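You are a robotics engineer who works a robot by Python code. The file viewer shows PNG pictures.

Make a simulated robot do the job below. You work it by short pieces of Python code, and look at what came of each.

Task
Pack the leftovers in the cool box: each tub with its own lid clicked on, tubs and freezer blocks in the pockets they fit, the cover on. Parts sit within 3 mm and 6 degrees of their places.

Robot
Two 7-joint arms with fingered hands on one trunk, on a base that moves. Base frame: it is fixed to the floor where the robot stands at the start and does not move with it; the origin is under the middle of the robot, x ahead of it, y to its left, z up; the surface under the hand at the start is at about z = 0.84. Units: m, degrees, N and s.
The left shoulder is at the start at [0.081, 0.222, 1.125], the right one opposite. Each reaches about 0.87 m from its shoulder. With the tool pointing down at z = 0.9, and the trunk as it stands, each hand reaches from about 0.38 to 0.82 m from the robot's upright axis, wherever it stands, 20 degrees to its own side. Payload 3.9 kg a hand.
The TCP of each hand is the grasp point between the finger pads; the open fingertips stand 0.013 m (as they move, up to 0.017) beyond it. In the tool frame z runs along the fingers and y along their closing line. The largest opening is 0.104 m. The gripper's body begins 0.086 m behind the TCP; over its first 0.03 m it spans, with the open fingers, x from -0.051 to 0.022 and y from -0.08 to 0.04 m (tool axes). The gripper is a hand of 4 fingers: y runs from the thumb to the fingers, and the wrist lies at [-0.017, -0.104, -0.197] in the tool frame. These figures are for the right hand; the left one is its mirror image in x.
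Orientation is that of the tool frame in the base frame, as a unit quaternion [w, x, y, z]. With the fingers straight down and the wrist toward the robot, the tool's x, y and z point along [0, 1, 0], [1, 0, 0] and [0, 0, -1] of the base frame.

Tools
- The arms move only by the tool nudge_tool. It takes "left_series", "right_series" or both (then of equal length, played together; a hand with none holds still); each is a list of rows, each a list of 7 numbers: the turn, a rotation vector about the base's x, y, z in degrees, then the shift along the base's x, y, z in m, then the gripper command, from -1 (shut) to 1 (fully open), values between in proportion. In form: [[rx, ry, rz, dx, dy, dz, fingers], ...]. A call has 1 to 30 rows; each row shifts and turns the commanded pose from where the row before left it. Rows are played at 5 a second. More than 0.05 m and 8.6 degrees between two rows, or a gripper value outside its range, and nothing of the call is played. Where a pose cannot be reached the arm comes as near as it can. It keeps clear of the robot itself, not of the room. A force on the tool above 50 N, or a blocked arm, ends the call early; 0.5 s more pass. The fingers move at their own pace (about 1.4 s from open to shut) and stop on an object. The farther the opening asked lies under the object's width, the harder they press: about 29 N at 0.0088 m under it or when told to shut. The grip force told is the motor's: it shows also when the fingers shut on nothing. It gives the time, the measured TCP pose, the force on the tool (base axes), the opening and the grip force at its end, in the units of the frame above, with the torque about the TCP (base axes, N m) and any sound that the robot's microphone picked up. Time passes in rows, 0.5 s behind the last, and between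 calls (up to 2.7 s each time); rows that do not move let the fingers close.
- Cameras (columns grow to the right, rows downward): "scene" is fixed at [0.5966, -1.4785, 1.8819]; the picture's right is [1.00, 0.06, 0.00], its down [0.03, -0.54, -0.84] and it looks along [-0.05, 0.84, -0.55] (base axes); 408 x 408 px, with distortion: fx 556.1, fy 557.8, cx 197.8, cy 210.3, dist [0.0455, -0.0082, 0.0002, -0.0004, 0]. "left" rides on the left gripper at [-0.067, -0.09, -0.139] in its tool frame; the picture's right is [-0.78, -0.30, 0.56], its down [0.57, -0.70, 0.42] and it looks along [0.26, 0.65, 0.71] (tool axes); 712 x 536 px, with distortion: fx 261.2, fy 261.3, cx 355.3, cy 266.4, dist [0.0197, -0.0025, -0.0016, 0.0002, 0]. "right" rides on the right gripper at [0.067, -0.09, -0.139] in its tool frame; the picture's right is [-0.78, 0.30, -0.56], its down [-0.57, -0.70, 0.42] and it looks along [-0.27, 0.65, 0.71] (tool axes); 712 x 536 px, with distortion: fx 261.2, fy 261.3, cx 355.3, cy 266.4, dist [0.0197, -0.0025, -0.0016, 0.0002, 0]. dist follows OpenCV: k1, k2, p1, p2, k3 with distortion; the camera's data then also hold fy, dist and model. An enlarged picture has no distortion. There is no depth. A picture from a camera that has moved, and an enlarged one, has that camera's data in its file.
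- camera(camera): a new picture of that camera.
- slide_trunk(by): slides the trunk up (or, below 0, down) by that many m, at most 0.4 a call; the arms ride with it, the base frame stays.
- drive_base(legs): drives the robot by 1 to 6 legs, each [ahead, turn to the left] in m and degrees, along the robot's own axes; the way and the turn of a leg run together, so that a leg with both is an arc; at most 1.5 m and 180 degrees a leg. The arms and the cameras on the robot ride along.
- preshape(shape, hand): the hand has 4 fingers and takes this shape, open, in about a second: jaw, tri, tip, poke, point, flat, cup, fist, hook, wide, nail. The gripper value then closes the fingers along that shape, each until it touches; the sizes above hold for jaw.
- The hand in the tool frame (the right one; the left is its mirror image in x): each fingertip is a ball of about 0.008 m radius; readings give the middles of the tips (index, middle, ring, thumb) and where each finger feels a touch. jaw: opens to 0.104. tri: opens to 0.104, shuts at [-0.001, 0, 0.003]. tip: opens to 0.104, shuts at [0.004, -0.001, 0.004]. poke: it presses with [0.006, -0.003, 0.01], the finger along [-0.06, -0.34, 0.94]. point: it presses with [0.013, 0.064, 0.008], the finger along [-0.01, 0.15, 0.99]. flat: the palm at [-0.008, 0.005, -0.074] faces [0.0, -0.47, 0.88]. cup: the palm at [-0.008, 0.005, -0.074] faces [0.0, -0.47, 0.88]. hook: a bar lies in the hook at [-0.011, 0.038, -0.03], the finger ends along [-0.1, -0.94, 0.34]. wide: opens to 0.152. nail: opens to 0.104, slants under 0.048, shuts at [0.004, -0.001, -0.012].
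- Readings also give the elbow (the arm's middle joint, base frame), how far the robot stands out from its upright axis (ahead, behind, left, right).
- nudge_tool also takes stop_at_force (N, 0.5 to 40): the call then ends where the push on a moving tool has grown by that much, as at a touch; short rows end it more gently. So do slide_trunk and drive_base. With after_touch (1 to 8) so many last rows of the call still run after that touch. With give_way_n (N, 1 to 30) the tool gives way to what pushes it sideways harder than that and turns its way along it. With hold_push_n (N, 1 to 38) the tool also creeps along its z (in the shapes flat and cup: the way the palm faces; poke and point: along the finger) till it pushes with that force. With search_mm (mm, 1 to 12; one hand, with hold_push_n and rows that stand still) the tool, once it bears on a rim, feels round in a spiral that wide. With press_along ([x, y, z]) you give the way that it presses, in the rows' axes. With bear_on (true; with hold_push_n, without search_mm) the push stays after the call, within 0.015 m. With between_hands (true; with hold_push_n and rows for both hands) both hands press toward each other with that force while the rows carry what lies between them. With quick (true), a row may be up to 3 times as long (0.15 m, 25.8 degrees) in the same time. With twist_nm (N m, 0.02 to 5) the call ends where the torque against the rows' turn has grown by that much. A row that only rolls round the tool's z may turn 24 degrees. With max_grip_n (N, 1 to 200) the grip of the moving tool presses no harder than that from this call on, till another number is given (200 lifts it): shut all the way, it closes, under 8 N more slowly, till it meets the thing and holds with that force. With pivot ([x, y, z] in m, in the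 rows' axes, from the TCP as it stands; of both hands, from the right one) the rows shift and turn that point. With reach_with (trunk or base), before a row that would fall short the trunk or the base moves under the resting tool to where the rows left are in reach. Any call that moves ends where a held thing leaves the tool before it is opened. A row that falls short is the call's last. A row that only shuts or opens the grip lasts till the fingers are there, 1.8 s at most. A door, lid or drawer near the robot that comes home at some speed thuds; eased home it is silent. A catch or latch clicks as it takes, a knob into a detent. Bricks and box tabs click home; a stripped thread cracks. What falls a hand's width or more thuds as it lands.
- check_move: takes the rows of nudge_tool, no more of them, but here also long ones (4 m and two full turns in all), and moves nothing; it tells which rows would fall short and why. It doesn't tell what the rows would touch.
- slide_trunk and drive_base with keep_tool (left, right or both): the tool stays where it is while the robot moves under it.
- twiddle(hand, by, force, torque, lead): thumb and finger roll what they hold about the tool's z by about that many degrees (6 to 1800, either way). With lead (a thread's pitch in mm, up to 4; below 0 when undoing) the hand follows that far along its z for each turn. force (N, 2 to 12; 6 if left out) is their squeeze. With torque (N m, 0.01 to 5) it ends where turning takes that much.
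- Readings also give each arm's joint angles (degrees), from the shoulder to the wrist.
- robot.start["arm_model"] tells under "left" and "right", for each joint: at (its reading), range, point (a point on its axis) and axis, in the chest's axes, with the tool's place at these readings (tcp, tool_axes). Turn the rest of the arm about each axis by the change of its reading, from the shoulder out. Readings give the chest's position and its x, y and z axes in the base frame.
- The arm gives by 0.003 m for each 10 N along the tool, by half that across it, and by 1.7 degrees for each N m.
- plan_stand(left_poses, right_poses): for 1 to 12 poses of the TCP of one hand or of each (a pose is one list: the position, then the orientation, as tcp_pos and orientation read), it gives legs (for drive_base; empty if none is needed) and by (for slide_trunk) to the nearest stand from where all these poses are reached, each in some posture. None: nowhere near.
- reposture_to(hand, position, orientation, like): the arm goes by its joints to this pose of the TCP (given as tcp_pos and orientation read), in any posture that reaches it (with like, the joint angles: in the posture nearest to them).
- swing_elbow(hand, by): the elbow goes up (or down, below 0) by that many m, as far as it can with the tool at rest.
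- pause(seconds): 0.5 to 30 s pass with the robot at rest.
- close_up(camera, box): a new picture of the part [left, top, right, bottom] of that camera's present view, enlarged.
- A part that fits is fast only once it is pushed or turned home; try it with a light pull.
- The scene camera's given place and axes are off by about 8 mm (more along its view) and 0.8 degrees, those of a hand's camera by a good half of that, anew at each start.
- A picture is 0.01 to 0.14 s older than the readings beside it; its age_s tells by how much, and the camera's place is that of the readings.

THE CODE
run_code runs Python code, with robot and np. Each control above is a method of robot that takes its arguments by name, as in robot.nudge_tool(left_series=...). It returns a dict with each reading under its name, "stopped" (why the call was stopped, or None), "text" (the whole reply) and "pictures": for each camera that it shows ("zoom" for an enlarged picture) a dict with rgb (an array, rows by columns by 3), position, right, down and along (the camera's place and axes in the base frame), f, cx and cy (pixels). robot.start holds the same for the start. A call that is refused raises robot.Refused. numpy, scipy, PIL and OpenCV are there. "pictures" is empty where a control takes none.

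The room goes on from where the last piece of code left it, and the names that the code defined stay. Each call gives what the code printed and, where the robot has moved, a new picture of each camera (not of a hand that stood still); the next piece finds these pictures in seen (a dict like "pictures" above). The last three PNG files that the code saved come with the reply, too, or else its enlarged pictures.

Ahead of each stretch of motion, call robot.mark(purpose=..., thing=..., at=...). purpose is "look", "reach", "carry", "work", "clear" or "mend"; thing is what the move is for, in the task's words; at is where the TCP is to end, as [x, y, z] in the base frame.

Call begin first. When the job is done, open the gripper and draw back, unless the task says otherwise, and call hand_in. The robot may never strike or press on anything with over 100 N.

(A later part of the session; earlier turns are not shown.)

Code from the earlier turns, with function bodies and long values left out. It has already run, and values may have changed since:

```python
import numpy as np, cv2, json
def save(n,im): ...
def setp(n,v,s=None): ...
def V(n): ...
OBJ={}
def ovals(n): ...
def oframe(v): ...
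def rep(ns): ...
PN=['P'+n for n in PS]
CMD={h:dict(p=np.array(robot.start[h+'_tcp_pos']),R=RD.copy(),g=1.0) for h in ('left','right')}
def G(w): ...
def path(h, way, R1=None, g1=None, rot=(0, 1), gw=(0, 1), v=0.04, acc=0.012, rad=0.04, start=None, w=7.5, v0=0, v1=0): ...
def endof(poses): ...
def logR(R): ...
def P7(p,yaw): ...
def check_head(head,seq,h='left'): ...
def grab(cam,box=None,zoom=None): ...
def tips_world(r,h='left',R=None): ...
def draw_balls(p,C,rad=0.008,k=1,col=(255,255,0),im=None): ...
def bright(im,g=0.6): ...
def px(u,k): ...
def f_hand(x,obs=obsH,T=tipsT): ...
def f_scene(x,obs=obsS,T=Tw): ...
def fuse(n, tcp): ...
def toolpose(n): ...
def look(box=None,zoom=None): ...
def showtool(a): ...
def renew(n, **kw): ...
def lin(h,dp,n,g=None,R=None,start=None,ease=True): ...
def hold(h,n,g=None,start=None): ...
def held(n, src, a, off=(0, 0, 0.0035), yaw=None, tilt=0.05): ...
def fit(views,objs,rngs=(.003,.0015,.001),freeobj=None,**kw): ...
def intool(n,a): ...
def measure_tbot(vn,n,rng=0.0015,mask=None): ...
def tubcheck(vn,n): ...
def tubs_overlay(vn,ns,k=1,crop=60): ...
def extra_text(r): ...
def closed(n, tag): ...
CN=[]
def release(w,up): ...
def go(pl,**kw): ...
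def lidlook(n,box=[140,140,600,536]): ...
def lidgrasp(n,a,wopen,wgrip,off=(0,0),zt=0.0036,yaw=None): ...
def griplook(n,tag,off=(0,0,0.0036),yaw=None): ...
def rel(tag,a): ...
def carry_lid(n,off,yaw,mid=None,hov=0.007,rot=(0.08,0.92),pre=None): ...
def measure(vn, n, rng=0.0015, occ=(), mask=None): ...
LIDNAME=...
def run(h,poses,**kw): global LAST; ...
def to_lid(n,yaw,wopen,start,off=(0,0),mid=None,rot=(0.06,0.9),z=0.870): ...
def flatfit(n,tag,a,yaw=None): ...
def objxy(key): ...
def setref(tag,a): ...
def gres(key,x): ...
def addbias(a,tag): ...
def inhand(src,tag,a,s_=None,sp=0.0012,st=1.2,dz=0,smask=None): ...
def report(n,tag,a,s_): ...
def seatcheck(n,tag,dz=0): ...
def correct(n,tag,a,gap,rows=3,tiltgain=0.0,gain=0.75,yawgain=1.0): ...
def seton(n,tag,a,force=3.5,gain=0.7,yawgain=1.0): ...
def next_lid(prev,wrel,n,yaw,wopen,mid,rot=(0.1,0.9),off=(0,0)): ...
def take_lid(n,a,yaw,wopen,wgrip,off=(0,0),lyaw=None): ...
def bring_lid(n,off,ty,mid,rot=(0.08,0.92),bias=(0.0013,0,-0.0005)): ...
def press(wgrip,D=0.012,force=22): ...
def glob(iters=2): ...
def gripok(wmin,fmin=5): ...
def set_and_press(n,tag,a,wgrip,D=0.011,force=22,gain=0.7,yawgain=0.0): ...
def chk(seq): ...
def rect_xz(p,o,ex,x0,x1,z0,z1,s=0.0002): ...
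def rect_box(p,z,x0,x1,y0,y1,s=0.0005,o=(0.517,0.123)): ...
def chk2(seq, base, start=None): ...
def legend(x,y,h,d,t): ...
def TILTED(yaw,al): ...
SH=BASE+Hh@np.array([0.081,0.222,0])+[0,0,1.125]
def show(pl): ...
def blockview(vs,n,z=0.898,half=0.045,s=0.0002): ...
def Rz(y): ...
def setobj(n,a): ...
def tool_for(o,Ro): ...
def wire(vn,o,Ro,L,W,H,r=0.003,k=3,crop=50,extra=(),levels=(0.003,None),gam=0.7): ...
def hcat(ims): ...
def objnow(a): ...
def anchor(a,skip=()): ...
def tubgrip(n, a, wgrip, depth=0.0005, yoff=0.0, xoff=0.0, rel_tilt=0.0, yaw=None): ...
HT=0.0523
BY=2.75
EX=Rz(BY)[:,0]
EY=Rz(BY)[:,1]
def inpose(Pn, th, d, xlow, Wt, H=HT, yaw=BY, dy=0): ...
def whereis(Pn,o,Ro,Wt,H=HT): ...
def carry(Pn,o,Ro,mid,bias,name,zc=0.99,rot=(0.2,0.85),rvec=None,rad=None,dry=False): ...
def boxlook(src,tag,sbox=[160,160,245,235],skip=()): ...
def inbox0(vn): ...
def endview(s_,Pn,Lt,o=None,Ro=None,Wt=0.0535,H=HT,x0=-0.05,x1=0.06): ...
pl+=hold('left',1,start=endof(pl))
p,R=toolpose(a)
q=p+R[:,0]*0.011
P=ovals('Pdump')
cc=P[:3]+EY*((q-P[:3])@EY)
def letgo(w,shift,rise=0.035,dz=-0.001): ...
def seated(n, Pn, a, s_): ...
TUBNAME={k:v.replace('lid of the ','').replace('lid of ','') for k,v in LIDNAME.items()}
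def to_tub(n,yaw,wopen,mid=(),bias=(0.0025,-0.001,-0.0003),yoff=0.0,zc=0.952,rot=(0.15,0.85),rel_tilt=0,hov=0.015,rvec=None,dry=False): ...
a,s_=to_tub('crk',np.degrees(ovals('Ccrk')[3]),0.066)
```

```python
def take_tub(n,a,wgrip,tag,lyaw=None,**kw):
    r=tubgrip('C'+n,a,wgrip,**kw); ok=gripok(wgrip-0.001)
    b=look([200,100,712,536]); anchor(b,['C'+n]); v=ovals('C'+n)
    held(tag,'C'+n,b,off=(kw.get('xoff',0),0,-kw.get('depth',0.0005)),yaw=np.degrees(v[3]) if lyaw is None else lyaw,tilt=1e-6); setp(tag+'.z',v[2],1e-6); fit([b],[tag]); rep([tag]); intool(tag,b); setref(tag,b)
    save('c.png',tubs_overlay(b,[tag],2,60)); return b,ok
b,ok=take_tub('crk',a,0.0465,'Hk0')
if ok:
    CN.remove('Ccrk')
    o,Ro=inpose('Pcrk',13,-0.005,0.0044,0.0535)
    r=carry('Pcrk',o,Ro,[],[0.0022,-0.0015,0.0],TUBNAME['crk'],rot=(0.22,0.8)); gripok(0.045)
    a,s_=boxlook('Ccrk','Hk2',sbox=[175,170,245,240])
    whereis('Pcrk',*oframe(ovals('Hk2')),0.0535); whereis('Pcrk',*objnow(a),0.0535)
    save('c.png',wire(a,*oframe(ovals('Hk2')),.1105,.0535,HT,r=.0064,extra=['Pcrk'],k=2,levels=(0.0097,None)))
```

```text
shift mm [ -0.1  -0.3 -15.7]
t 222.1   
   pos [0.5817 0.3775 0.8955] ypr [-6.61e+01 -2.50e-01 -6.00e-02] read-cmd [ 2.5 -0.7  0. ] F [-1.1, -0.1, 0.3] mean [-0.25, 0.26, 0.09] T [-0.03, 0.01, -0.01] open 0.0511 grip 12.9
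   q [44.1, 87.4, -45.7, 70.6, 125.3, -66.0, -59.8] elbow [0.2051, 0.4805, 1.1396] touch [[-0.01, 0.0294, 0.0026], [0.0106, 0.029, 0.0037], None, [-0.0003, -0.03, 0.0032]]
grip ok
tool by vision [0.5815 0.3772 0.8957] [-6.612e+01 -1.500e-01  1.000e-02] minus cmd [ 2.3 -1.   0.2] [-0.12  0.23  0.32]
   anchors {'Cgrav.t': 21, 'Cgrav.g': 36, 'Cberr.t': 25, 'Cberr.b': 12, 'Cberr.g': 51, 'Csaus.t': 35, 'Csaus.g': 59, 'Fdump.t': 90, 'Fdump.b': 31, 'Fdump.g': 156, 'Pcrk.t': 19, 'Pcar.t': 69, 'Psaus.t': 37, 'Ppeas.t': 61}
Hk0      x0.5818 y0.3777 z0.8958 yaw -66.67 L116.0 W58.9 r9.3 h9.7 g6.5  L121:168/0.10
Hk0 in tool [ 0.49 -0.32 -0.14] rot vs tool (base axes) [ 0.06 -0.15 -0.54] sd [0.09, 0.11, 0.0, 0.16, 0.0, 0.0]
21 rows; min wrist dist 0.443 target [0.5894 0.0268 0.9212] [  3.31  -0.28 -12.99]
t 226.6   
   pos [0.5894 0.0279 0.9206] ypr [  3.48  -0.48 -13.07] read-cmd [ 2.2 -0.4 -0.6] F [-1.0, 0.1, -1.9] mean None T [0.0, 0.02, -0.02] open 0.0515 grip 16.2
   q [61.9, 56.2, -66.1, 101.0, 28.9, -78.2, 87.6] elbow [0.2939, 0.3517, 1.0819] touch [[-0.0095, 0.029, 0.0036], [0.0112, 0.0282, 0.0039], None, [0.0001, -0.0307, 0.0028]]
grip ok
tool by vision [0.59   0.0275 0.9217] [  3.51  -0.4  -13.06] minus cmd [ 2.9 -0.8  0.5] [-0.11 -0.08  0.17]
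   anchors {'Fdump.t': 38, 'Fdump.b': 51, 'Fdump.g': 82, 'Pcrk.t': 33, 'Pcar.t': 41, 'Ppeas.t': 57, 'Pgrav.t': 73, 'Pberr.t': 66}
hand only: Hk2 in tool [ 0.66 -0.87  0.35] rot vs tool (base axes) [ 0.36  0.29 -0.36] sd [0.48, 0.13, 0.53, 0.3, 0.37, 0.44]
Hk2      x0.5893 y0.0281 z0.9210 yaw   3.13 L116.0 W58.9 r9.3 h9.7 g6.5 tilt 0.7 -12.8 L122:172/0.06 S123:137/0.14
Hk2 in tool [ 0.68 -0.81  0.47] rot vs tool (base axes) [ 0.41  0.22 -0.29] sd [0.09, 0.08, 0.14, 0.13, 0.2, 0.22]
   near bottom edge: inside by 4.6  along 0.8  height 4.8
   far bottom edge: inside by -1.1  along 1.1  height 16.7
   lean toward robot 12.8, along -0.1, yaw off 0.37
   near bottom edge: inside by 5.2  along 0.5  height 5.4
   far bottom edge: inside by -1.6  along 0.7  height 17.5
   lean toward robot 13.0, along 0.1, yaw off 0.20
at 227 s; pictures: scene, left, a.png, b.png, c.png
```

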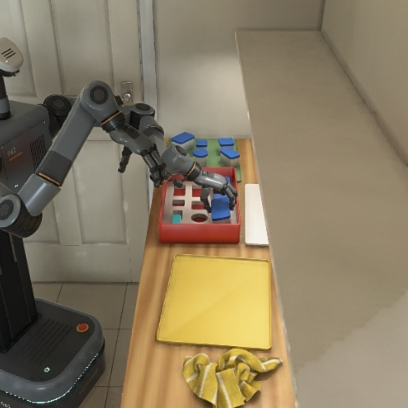

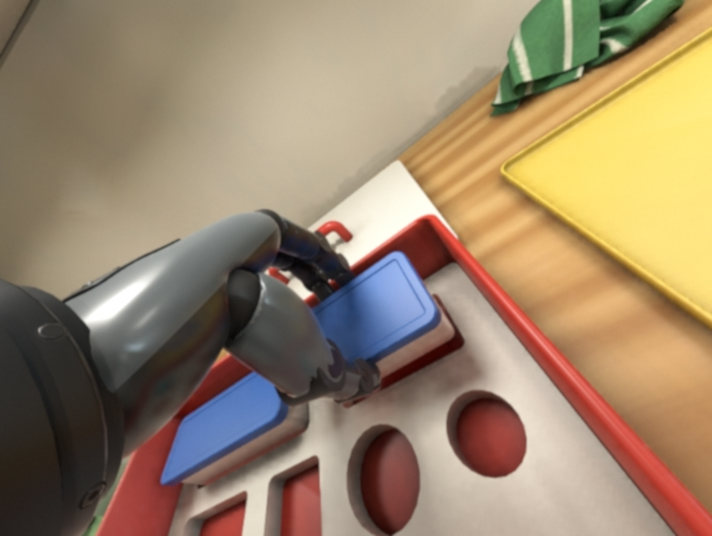

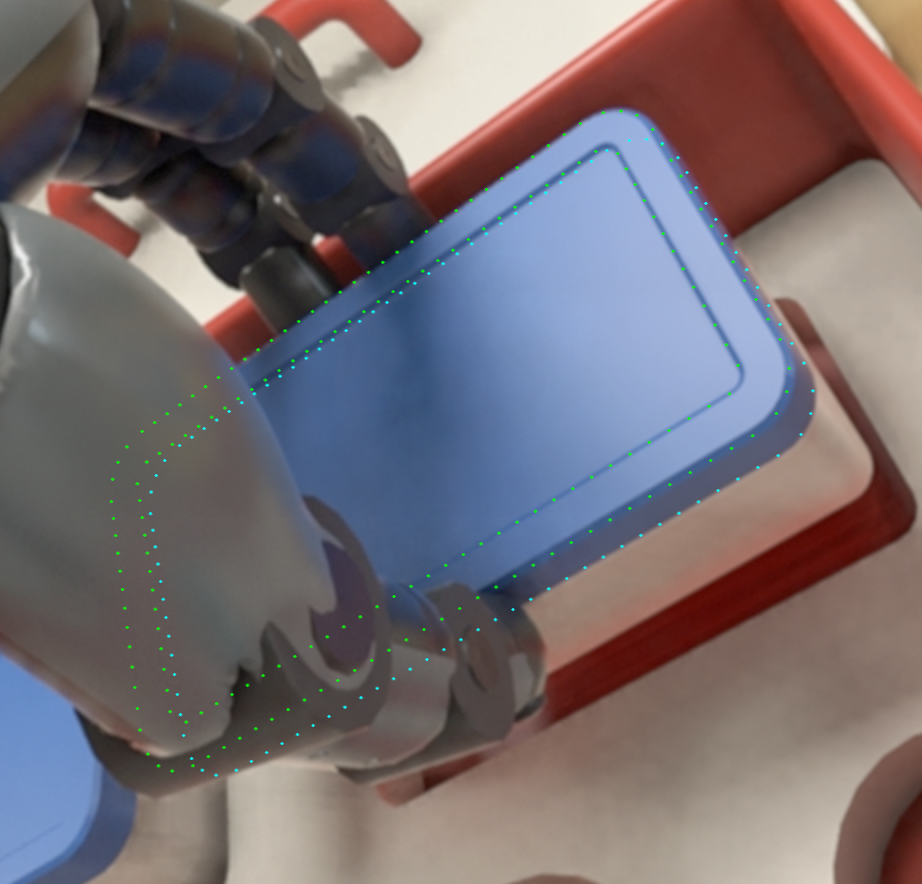

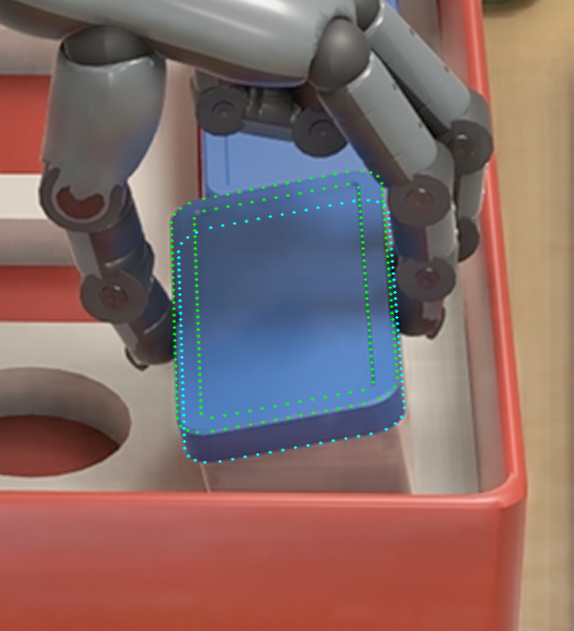

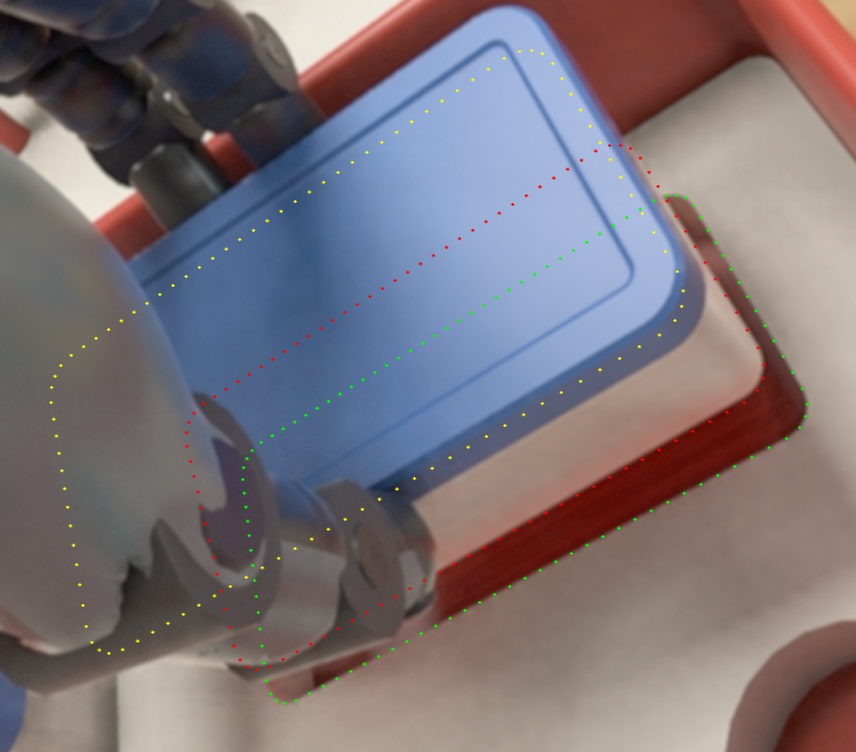

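```python
def lower(dx,dy,D,name,at,force=4,n=5,dR=None):
    pl=lin('left',EX*dx+EY*dy+[0,0,-0.003],1,R=None if dR is None else dR@CMD['left']['R']); pl+=lin('left',[0,0,-(D-0.003)],n,start=endof(pl),ease=False); pl+=hold('left',1,start=endof(pl))
    robot.mark(purpose='carry',thing=name,at=at); return go(pl,stop_at_force=force)
r=lower(-0.0012,-0.0009,0.0182,TUBNAME['crk'],[0.589,0.027,0.903])
a,s_=boxlook('Ccrk','Hk3',sbox=[175,170,245,240])
whereis('Pcrk',*oframe(ovals('Hk3')),0.0535); whereis('Pcrk',*objnow(a),0.0535)
```

```text
t 228.4   
   pos [0.5873 0.0258 0.9025] ypr [  3.31  -0.38 -13.15] read-cmd [ 1.3 -1.5 -0.5] F [1.4, 0.6, -1.4] mean None T [0.02, -0.07, -0.06] open 0.0515 grip 16.3
   q [60.7, 55.4, -67.8, 100.2, 26.9, -76.7, 89.4] elbow [0.2925, 0.3525, 1.0761] touch [[-0.0096, 0.0282, 0.0038], [0.0106, 0.0288, 0.0033], None, [-0.0005, -0.0304, 0.0027]]
tool by vision [0.5886 0.026  0.9029] [  3.42  -0.32 -13.02] minus cmd [ 2.6 -1.3 -0.2] [-0.03 -0.03  0.11]
   anchors {'Fdump.t': 26, 'Fdump.b': 38, 'Fdump.g': 58, 'Pcrk.t': 11, 'Pcar.t': 28, 'Ppeas.t': 58, 'Pgrav.t': 76, 'Pberr.t': 66}
hand only: Hk3 in tool [ 0.88 -0.81  0.3 ] rot vs tool (base axes) [ 0.6   0.07 -0.72] sd [0.48, 0.13, 0.53, 0.3, 0.37, 0.44]
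Hk3      x0.5878 y0.0268 z0.9024 yaw   2.46 L116.0 W58.9 r9.3 h9.7 g6.5 tilt 0.7 -12.9 L124:168/0.05 S125:113/0.14
Hk3 in tool [ 0.88 -0.81  0.29] rot vs tool (base axes) [ 0.46  0.11 -0.87] sd [0.09, 0.08, 0.13, 0.14, 0.2, 0.23]
   near bottom edge: inside by 3.1  along -0.1  height -13.9
   far bottom edge: inside by 0.4  along -0.4  height -1.9
   lean toward robot 12.8, along -0.1, yaw off -0.31
   near bottom edge: inside by 3.6  along -0.8  height -13.4
   far bottom edge: inside by -0.1  along -0.7  height -1.3
   lean toward robot 12.9, along 0.0, yaw off 0.11
at 228 s; pictures: scene, left, a.png, b.png
```

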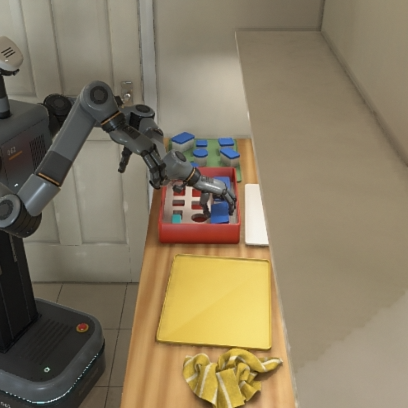

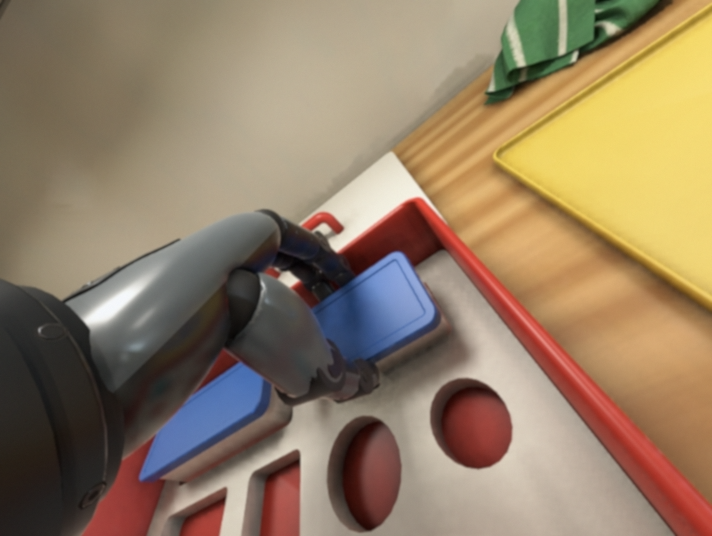

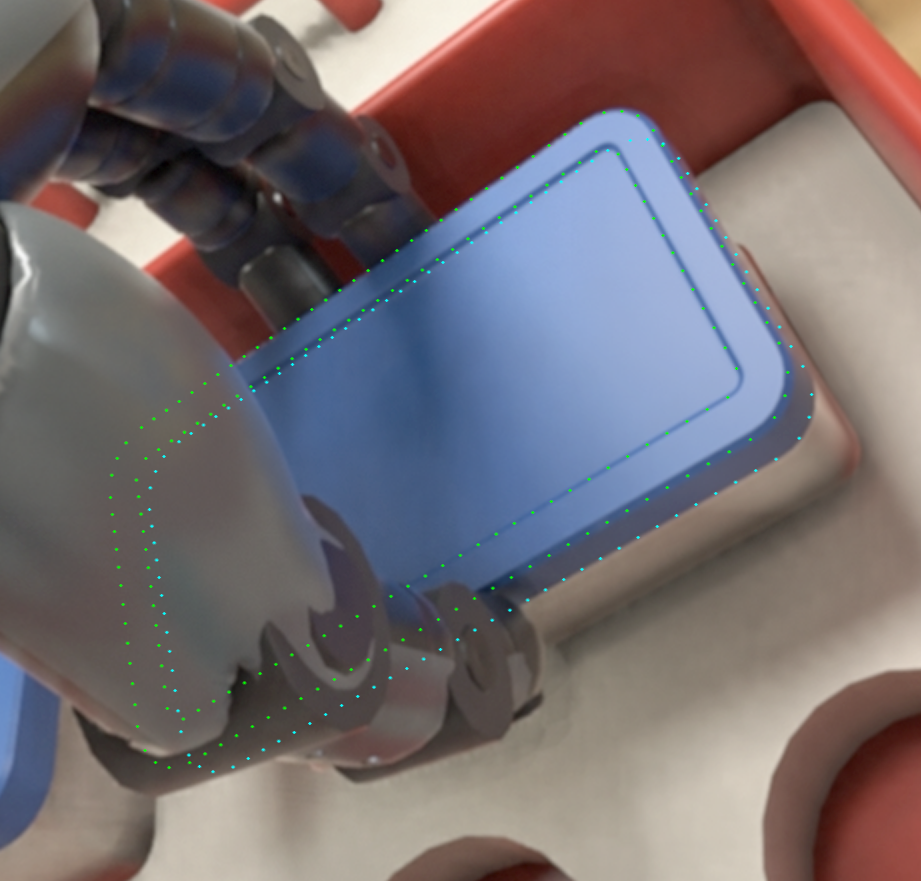

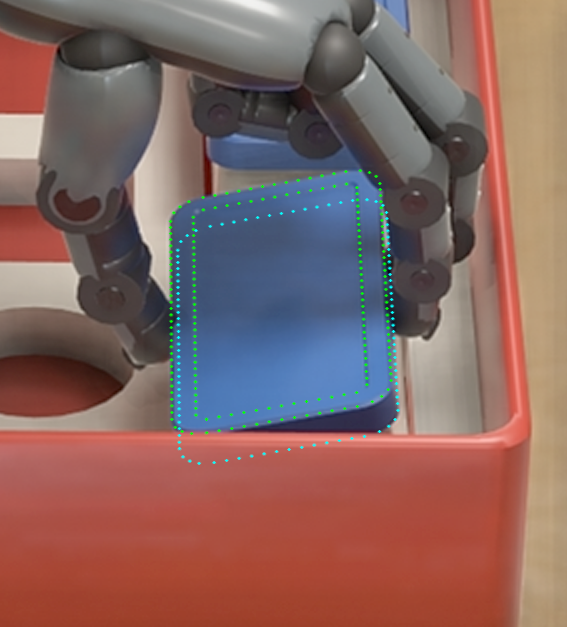

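```python
robot.mark(purpose='clear',thing=TUBNAME['crk'],at=[0.585,0.027,0.94])
r=go(letgo(0.061,-EX*0.003))
PN.remove('Pcrk')
a=look([200,100,712,536]); s_=grab('scene',[175,170,245,240],6); anchor(a); tag=seated('crk','Pcrk',a,s_)
v=ovals(tag); import shutil; shutil.copy('a.png','c.png')
if abs(v[2]-0.896)<0.0012 and np.degrees(np.hypot(v[4],v[5]))<1.5:
    CN.append(tag); a,s_=to_tub('saus',np.degrees(ovals('Csaus')[3]),0.054)
```

```text
t 231.0   
   pos [0.5829 0.0265 0.9365] ypr [  3.48  -0.48 -13.07] read-cmd [-0.1 -0.7 -1.5] F [-0.4, 0.3, 1.0] mean None T [0.01, 0.0, 0.02] open 0.0615 grip 0.0
   q [62.5, 56.6, -65.1, 102.5, 29.8, -79.9, 87.2] elbow [0.2913, 0.3566, 1.0857] touch None
tool by vision [0.5845 0.0255 0.9373] [  3.54  -0.4  -13.05] minus cmd [ 1.4 -1.6 -0.7] [-0.11 -0.07  0.2 ]
   anchors {'Fdump.t': 45, 'Fdump.b': 63, 'Fdump.g': 102, 'Pcar.t': 53, 'Ppeas.t': 62, 'Pgrav.t': 87, 'Pberr.t': 66}
Fcrk     x0.5999 y0.0273 z0.8958 yaw   2.11 L116.0 W58.9 r9.3 h9.7 g6.5 tilt 0.1 -0.2 L126:183/0.09 S127:165/0.01
   off pocket mm [ 1.8 -0.5 36.5]
16 rows; min wrist dist 0.445
t 234.5   
   pos [0.6152 0.4722 0.9108] ypr [36.1  -0.1  -0.31] read-cmd [ 1.  -1.9 -0.1] F [-0.2, 0.3, -0.2] mean None T [0.03, 0.02, -0.03] open 0.0534 grip 0.0
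   q [40.7, 95.0, -55.3, 89.7, 60.4, -59.9, 76.8] elbow [0.179, 0.4989, 1.1625] touch None
tool by vision [0.616  0.4728 0.9102] [36.13  0.05 -0.22] minus cmd [ 1.9 -1.3 -0.7] [ 0.17 -0.14 -0.08]
   anchors {'Cgrav.b': 13, 'Cgrav.g': 31, 'Coli.t': 23, 'Coli.b': 15, 'Coli.g': 26}
Csaus    x0.6167 y0.4730 z0.8956 yaw  36.19 L80.8 W45.9 r9.3 h9.7 g6.5  L119:100/0.18 S120:32/0.12 L121:94/0.15 L128:120/0.09 S129:71/0.11
Csaus in tool [-0.24  0.53 14.68] rot vs tool (base axes) [-0.17  0.19  0.04] sd [0.04, 0.02, 0.04, 0.05, 0.0, 0.0]
at 235 s; pictures: scene, left, c.png, a.png
```

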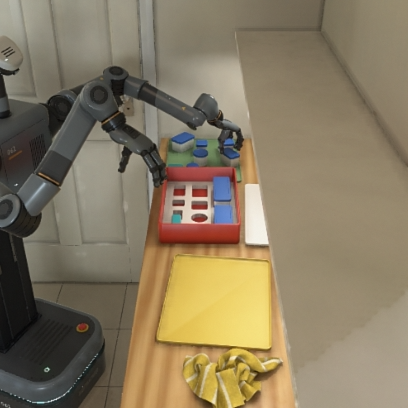

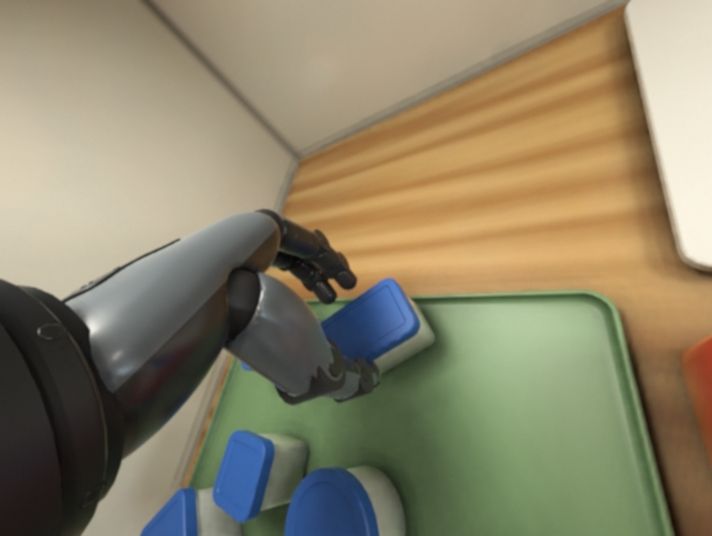

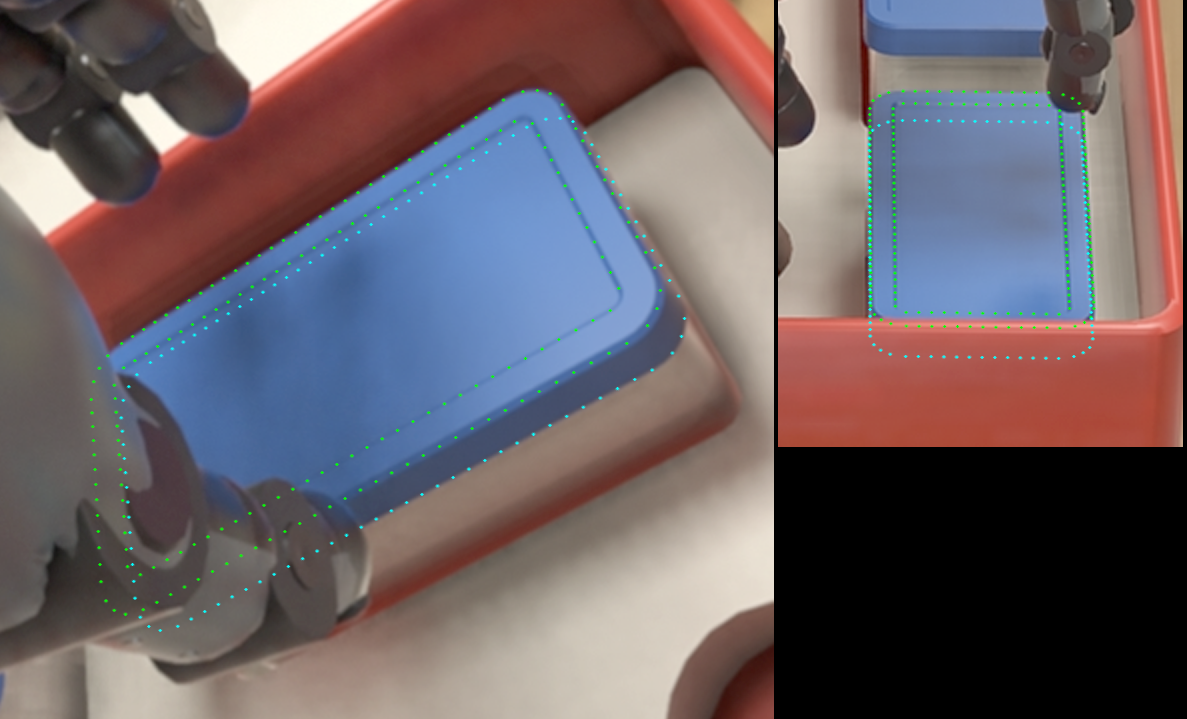

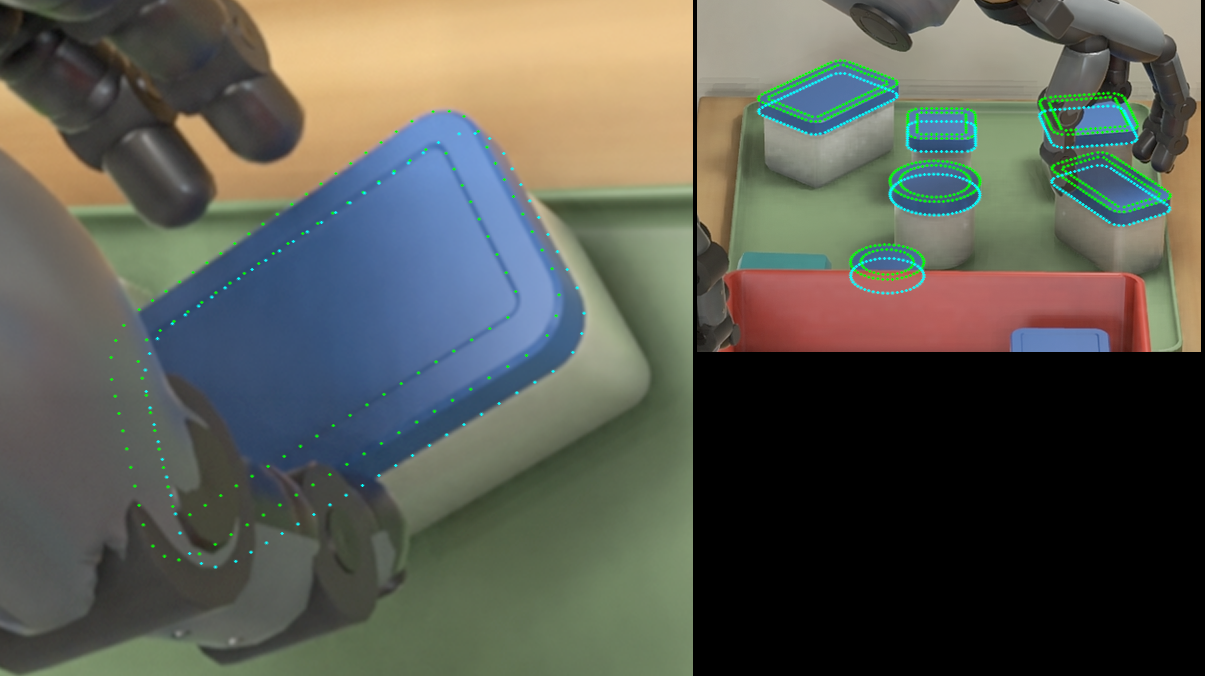

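```python
b,ok=take_tub('saus',a,0.0335,'Hs0')
if ok:
    CN.remove('Csaus')
    o,Ro=inpose('Psaus',-4,-0.005,0.0016,0.0405)
    r=carry('Psaus',o,Ro,[],[0.0015,-0.0018,0.0],TUBNAME['saus'],rot=(0.22,0.8)); gripok(0.033)
    if r:
        a,s_=boxlook('Csaus','Hs2',sbox=[150,150,215,215])
        whereis('Psaus',*oframe(ovals('Hs2')),0.0405); whereis('Psaus',*objnow(a),0.0405)
        p,R=toolpose(a); P=ovals('Psaus'); cc=P[:3]+EY*((p-P[:3])@EY)
        save('c.png',hcat([wire(a,*oframe(ovals('Hs2')),.0755,.0405,HT,r=.0064,extra=['Psaus'],k=2,levels=(0.0097,None)),endview(s_,'Psaus',0.0755,*oframe(ovals('Hs2')),Wt=0.0405,x0=-0.06,x1=0.04)]))
```

```text
shift mm [  0.6   0.2 -15.2]
t 237.3   
   pos [0.6167 0.4737 0.8952] ypr [36.   0.2  0.1] read-cmd [ 2.  -0.5 -0.6] F [0.4, 0.7, -0.3] mean [-0.18, 0.0, -0.04] T [0.02, 0.04, 0.01] open 0.038 grip 16.1
   q [40.0, 93.7, -55.8, 88.6, 59.6, -59.1, 77.1] elbow [0.1818, 0.4975, 1.1531] touch [[-0.009, 0.0243, 0.005], [0.0118, 0.0235, 0.0039], None, [0.0013, -0.0232, 0.0039]]
grip ok
tool by vision [0.6168 0.4738 0.8956] [36.14  0.27  0.15] minus cmd [ 2.1 -0.3 -0.2] [ 0.25  0.15 -0.09]
   anchors {'Cgrav.b': 14, 'Cgrav.g': 26, 'Coli.t': 18, 'Coli.b': 16, 'Coli.g': 25, 'Cpeas.t': 6, 'Cpeas.b': 4}
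Hs0      x0.6174 y0.4738 z0.8956 yaw  35.95 L80.8 W45.9 r9.3 h9.7 g6.5  L130:101/0.04
Hs0 in tool [-0.39  0.44 -0.07] rot vs tool (base axes) [-0.13 -0.29 -0.19] sd [0.2, 0.21, 0.0, 0.26, 0.0, 0.0]
17 rows; min wrist dist 0.332 target [0.4419 0.2309 0.9179] [2.94 0.29 4.15]
t 241.1   
   pos [0.444  0.2307 0.9168] ypr [ 3.   -0.14  4.14] read-cmd [ 3.6 -2.  -1.1] F [0.5, -0.6, -1.1] mean None T [0.02, 0.0, 0.0] open 0.0387 grip 17.8
   q [36.1, 107.1, -48.4, 137.7, 57.7, -60.9, 83.5] elbow [0.1414, 0.5116, 1.208] touch [[-0.0091, 0.0227, 0.0041], [0.0113, 0.0238, 0.0035], None, [-0.0003, -0.0232, 0.0037]]
grip ok
tool by vision [0.4445 0.2302 0.9174] [2.99 0.09 4.29] minus cmd [ 4.1 -2.5 -0.4] [-0.21  0.12  0.06]
   anchors {'Cberr.t': 5, 'Cberr.b': 7, 'Cberr.g': 13, 'Fdump.t': 86, 'Fdump.b': 59, 'Fdump.g': 52, 'Fcrk.b': 33, 'Fcrk.g': 7, 'Pcar.t': 53, 'Psaus.t': 24, 'Ppeas.t': 96, 'Poli.t': 72, 'Pgrav.t': 87, 'Pberr.t': 23, 'Pb1.t': 80}
hand only: Hs2 in tool [-0.84  0.22 -0.05] rot vs tool (base axes) [-0.1   0.13  0.59] sd [0.37, 0.2, 0.73, 0.46, 0.63, 0.54]
Hs2      x0.4446 y0.2293 z0.9178 yaw   3.66 L80.8 W45.9 r9.3 h9.7 g6.5 tilt -0.2 4.6 L131:103/0.03 S132:74/0.13
Hs2 in tool [-0.92  0.01 -0.41] rot vs tool (base axes) [-0.01  0.28  0.67] sd [0.1, 0.11, 0.2, 0.23, 0.29, 0.37]
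   near bottom edge: inside by 2.4  along -1.7  height 8.0
   far bottom edge: inside by -0.1  along -1.0  height 4.8
   lean toward robot -4.6, along -0.0, yaw off 0.91
   near bottom edge: inside by 3.2  along -1.0  height 7.4
   far bottom edge: inside by -0.9  along -1.0  height 4.5
   lean toward robot -4.1, along 0.2, yaw off 0.05
at 241 s; pictures: scene, left, a.png, b.png, c.png
```

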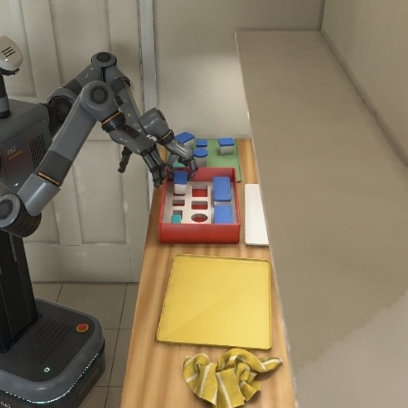

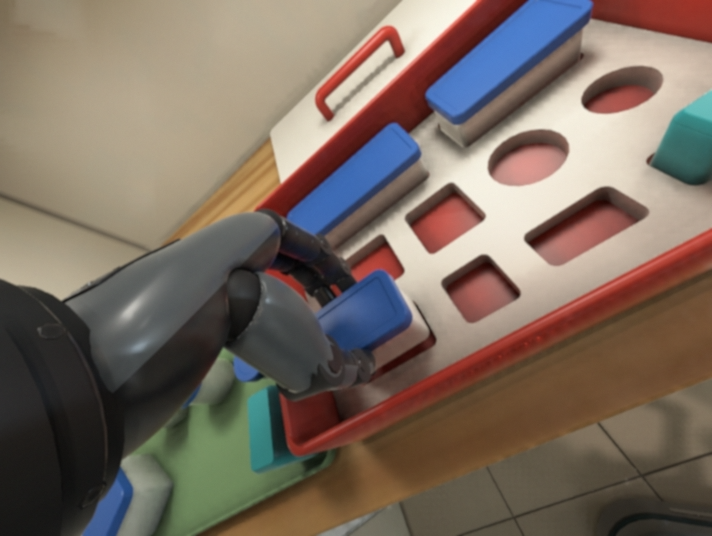

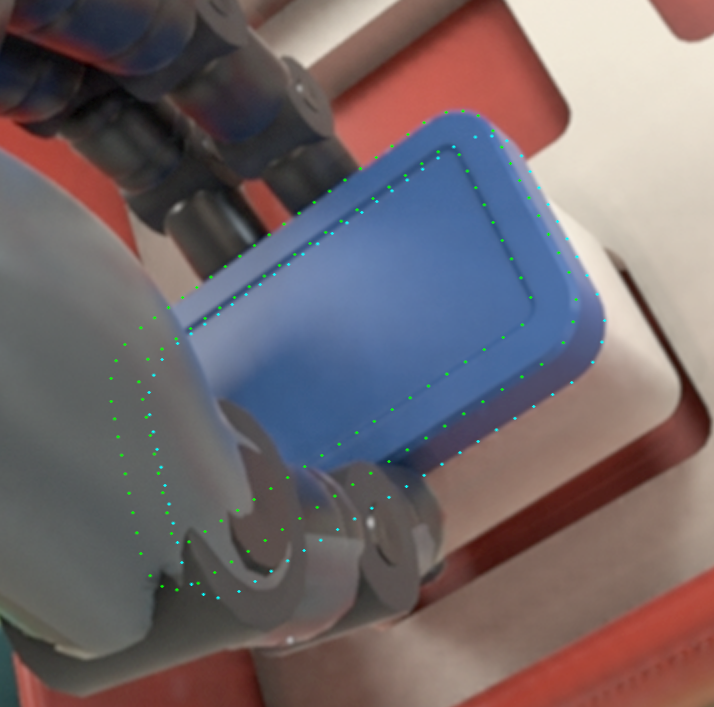

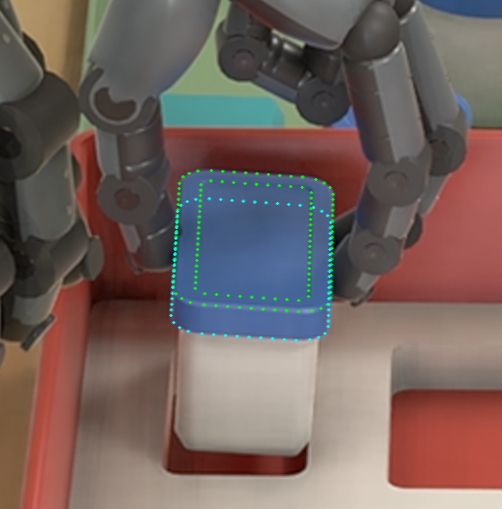

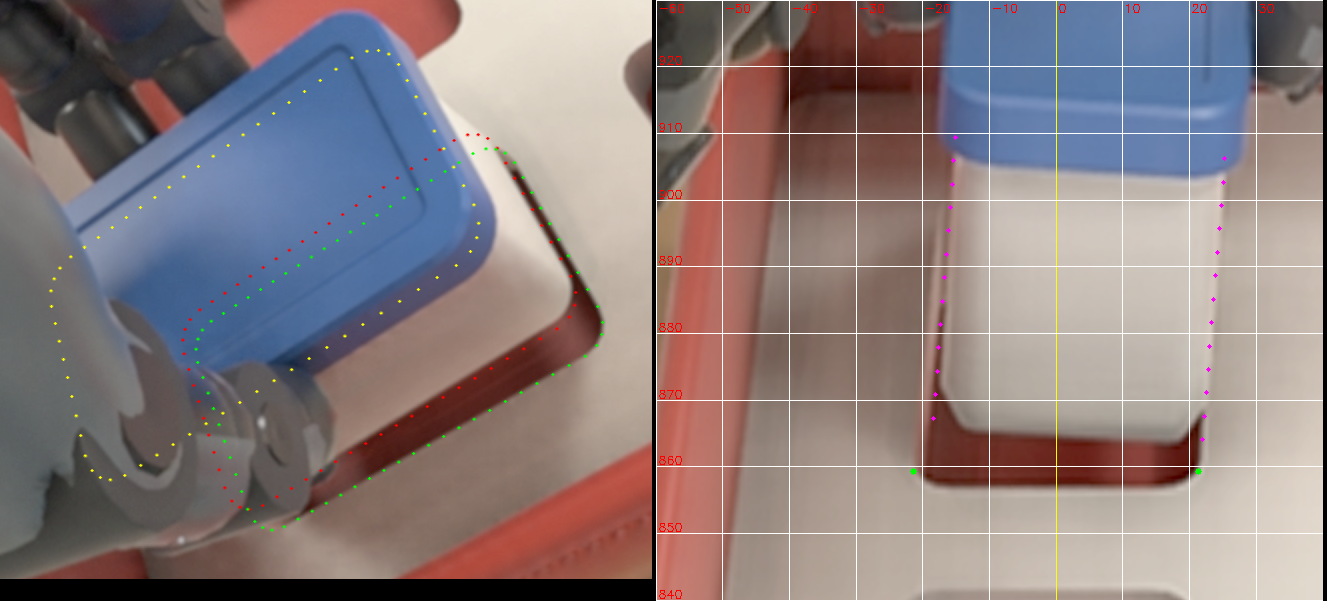

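```python
r=lower(-0.0013,0.0012,0.0195,TUBNAME['saus'],[0.442,0.2305,0.898],dR=Rz(-0.5))
a,s_=boxlook('Csaus','Hs3',sbox=[150,150,215,215])
whereis('Psaus',*oframe(ovals('Hs3')),0.0405); whereis('Psaus',*objnow(a),0.0405)
p,R=toolpose(a); P=ovals('Psaus'); cc=P[:3]+EY*((p-P[:3])@EY)
save('c.png',hcat([rect_xz(V(s_),[cc[0],cc[1],0],EX,-0.07,0.0,0.88,0.97,s=0.00015),endview(s_,'Psaus',0.0755,*oframe(ovals('Hs3')),Wt=0.0405,x0=-0.06,x1=0.04)]))
```

```text
t 242.6   
   pos [0.4404 0.2334 0.8989] ypr [2.44 0.09 4.22] read-cmd [ 1.3 -0.4  0.5] F [0.4, -0.1, -1.4] mean None T [0.03, 0.02, -0.03] open 0.0387 grip 17.6
   q [33.8, 106.4, -50.0, 137.5, 53.7, -59.1, 84.9] elbow [0.1423, 0.5106, 1.199] touch [[-0.0094, 0.0234, 0.0042], [0.011, 0.0231, 0.0044], None, [-0.0002, -0.0234, 0.0026]]
tool by vision [0.4418 0.2326 0.8983] [2.54 0.08 4.4 ] minus cmd [ 2.8 -1.2 -0.1] [-0.22  0.23  0.11]
   anchors {'Cberr.t': 6, 'Cberr.b': 4, 'Cberr.g': 16, 'Fdump.t': 91, 'Fdump.b': 63, 'Fdump.g': 36, 'Pcar.t': 56, 'Psaus.t': 22, 'Ppeas.t': 96, 'Poli.t': 72, 'Pgrav.t': 87, 'Pb1.t': 80}
hand only: Hs3 in tool [-0.8   0.35  0.12] rot vs tool (base axes) [-0.19  0.09  0.6 ] sd [0.5, 0.25, 0.96, 0.47, 0.63, 0.61]
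Hs3      x0.4419 y0.2317 z0.8986 yaw   3.28 L80.8 W45.9 r9.3 h9.7 g6.5 tilt -0.2 4.7 L133:87/0.03 S134:60/0.09
Hs3 in tool [-0.9   0.03 -0.36] rot vs tool (base axes) [-0.03  0.27  0.74] sd [0.11, 0.11, 0.22, 0.26, 0.31, 0.37]
   near bottom edge: inside by -0.2  along 1.1  height -11.2
   far bottom edge: inside by 2.6  along 1.4  height -14.5
   lean toward robot -4.7, along -0.0, yaw off 0.53
   near bottom edge: inside by 0.5  along 1.7  height -11.7
   far bottom edge: inside by 1.8  along 1.4  height -14.7
   lean toward robot -4.2, along 0.2, yaw off -0.40
at 243 s; pictures: scene, left, a.png, b.png, c.png
```

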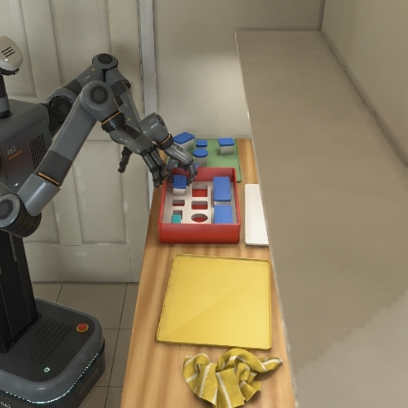

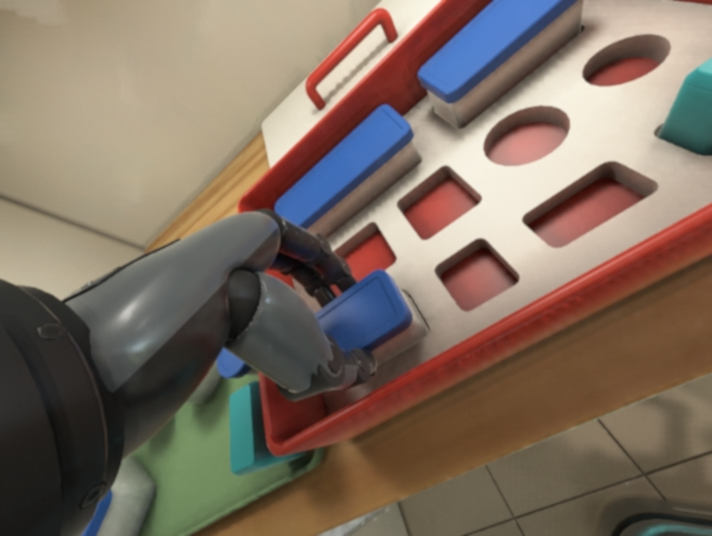

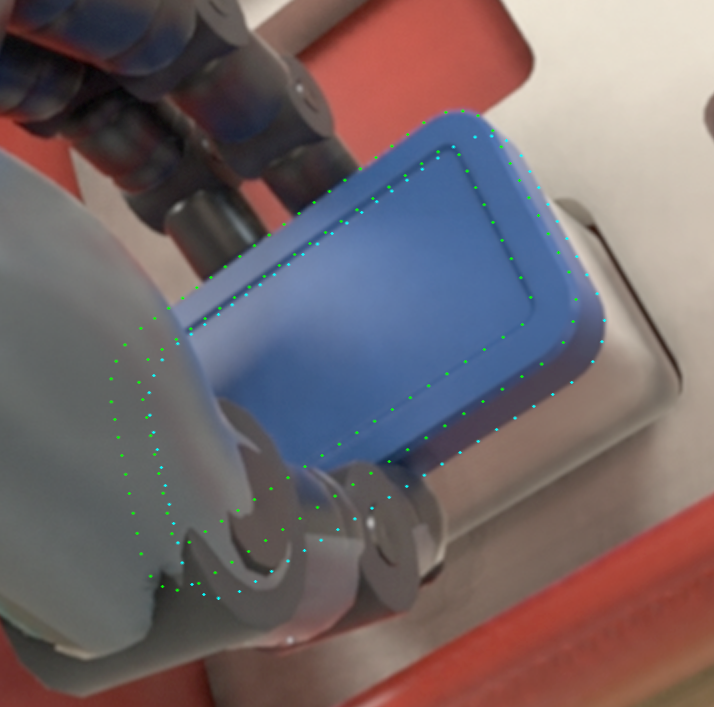

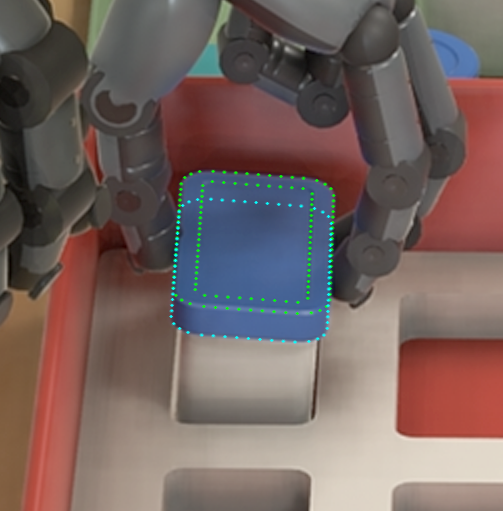

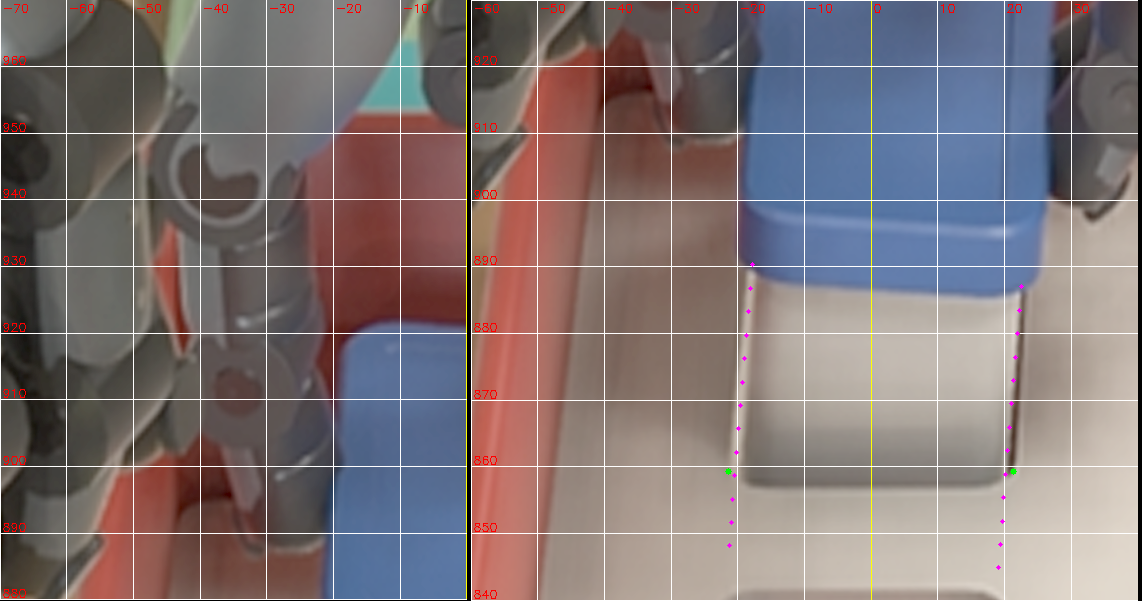

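```python
def finish(n,Pn,w,shift,sbox,rise=0.04,dz=-0.001):
    robot.mark(purpose='clear',thing=TUBNAME[n],at=[*ovals(Pn)[:2],0.94])
    r=go(letgo(w,shift,rise=rise,dz=dz)); PN.remove(Pn)
    a=look([200,100,712,536]); s_=grab('scene',sbox,6); anchor(a); tag=seated(n,Pn,a,s_); v=ovals(tag); shutil.copy('a.png','c.png')
    ok=abs(v[2]-0.896)<0.0012 and np.degrees(np.hypot(v[4],v[5]))<1.5
    if ok: CN.append(tag)
    return ok
if finish('saus','Psaus',0.048,EX*0.002,[150,150,215,215],dz=-0.0007):
    a,s_=to_tub('oli',np.degrees(ovals('Coli')[3]),0.054)
```

```text
t 244.7   
   pos [0.4431 0.2318 0.9369] ypr [2.44 0.09 4.22] read-cmd [ 2.  -2.1 -1.5] F [-0.3, -0.1, -0.4] mean None T [-0.01, -0.02, 0.02] open 0.0484 grip 0.0
   q [37.5, 109.7, -46.3, 138.3, 62.4, -60.9, 81.1] elbow [0.1344, 0.5108, 1.2208] touch None
tool by vision [0.4433 0.2318 0.9381] [2.53 0.12 4.34] minus cmd [ 2.3 -2.2 -0.3] [-0.18  0.18  0.1 ]
   anchors {'Cgrav.b': 24, 'Cberr.t': 5, 'Fdump.t': 86, 'Fdump.b': 63, 'Fdump.g': 72, 'Fcrk.t': 5, 'Fcrk.b': 43, 'Fcrk.g': 23, 'Pcar.t': 104, 'Ppeas.t': 96, 'Poli.t': 72, 'Pgrav.t': 87, 'Pberr.t': 43, 'Pb1.t': 80}
Fsaus    x0.4389 y0.2309 z0.8961 yaw   3.28 L80.8 W45.9 r9.3 h9.7 g6.5 tilt 0.3 0.8 L135:117/0.09 S136:80/0.12
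   off pocket mm [-0.2  0.5 36.8]
13 rows; min wrist dist 0.334
t 247.6   
   pos [0.502  0.5518 0.9113] ypr [ 2.84 -0.16  0.17] read-cmd [ 2.5 -0.8  0.1] F [0.2, 0.1, 0.2] mean None T [0.02, 0.01, 0.0] open 0.0527 grip 0.1
   q [36.4, 123.8, -69.9, 103.1, 104.2, -22.6, 19.5] elbow [0.0825, 0.5072, 1.2635] touch None
tool by vision [0.502  0.5519 0.9112] [ 2.87 -0.15  0.29] minus cmd [ 2.6 -0.6  0.1] [-0.17  0.28 -0.15]
   anchors {'Cgrav.t': 55, 'Cgrav.b': 28, 'Cgrav.g': 71, 'Cberr.t': 10, 'Cberr.b': 12, 'Cberr.g': 17, 'Cpeas.t': 11, 'Cpeas.b': 19, 'Cpeas.g': 22, 'Ccar.t': 29, 'Ccar.b': 11, 'Ccar.g': 68}
Coli     x0.5020 y0.5516 z0.8959 yaw   3.03 L45.9 W45.8 r9.3 h9.7 g6.5  L128:64/0.10 S129:19/0.19 L130:59/0.10 L137:62/0.10 S138:23/0.20
Coli in tool [-0.42  0.35 15.67] rot vs tool (base axes) [ 0.15 -0.34  0.1 ] sd [0.03, 0.03, 0.06, 0.15, 0.0, 0.0]
at 248 s; pictures: scene, left, c.png, a.png
```

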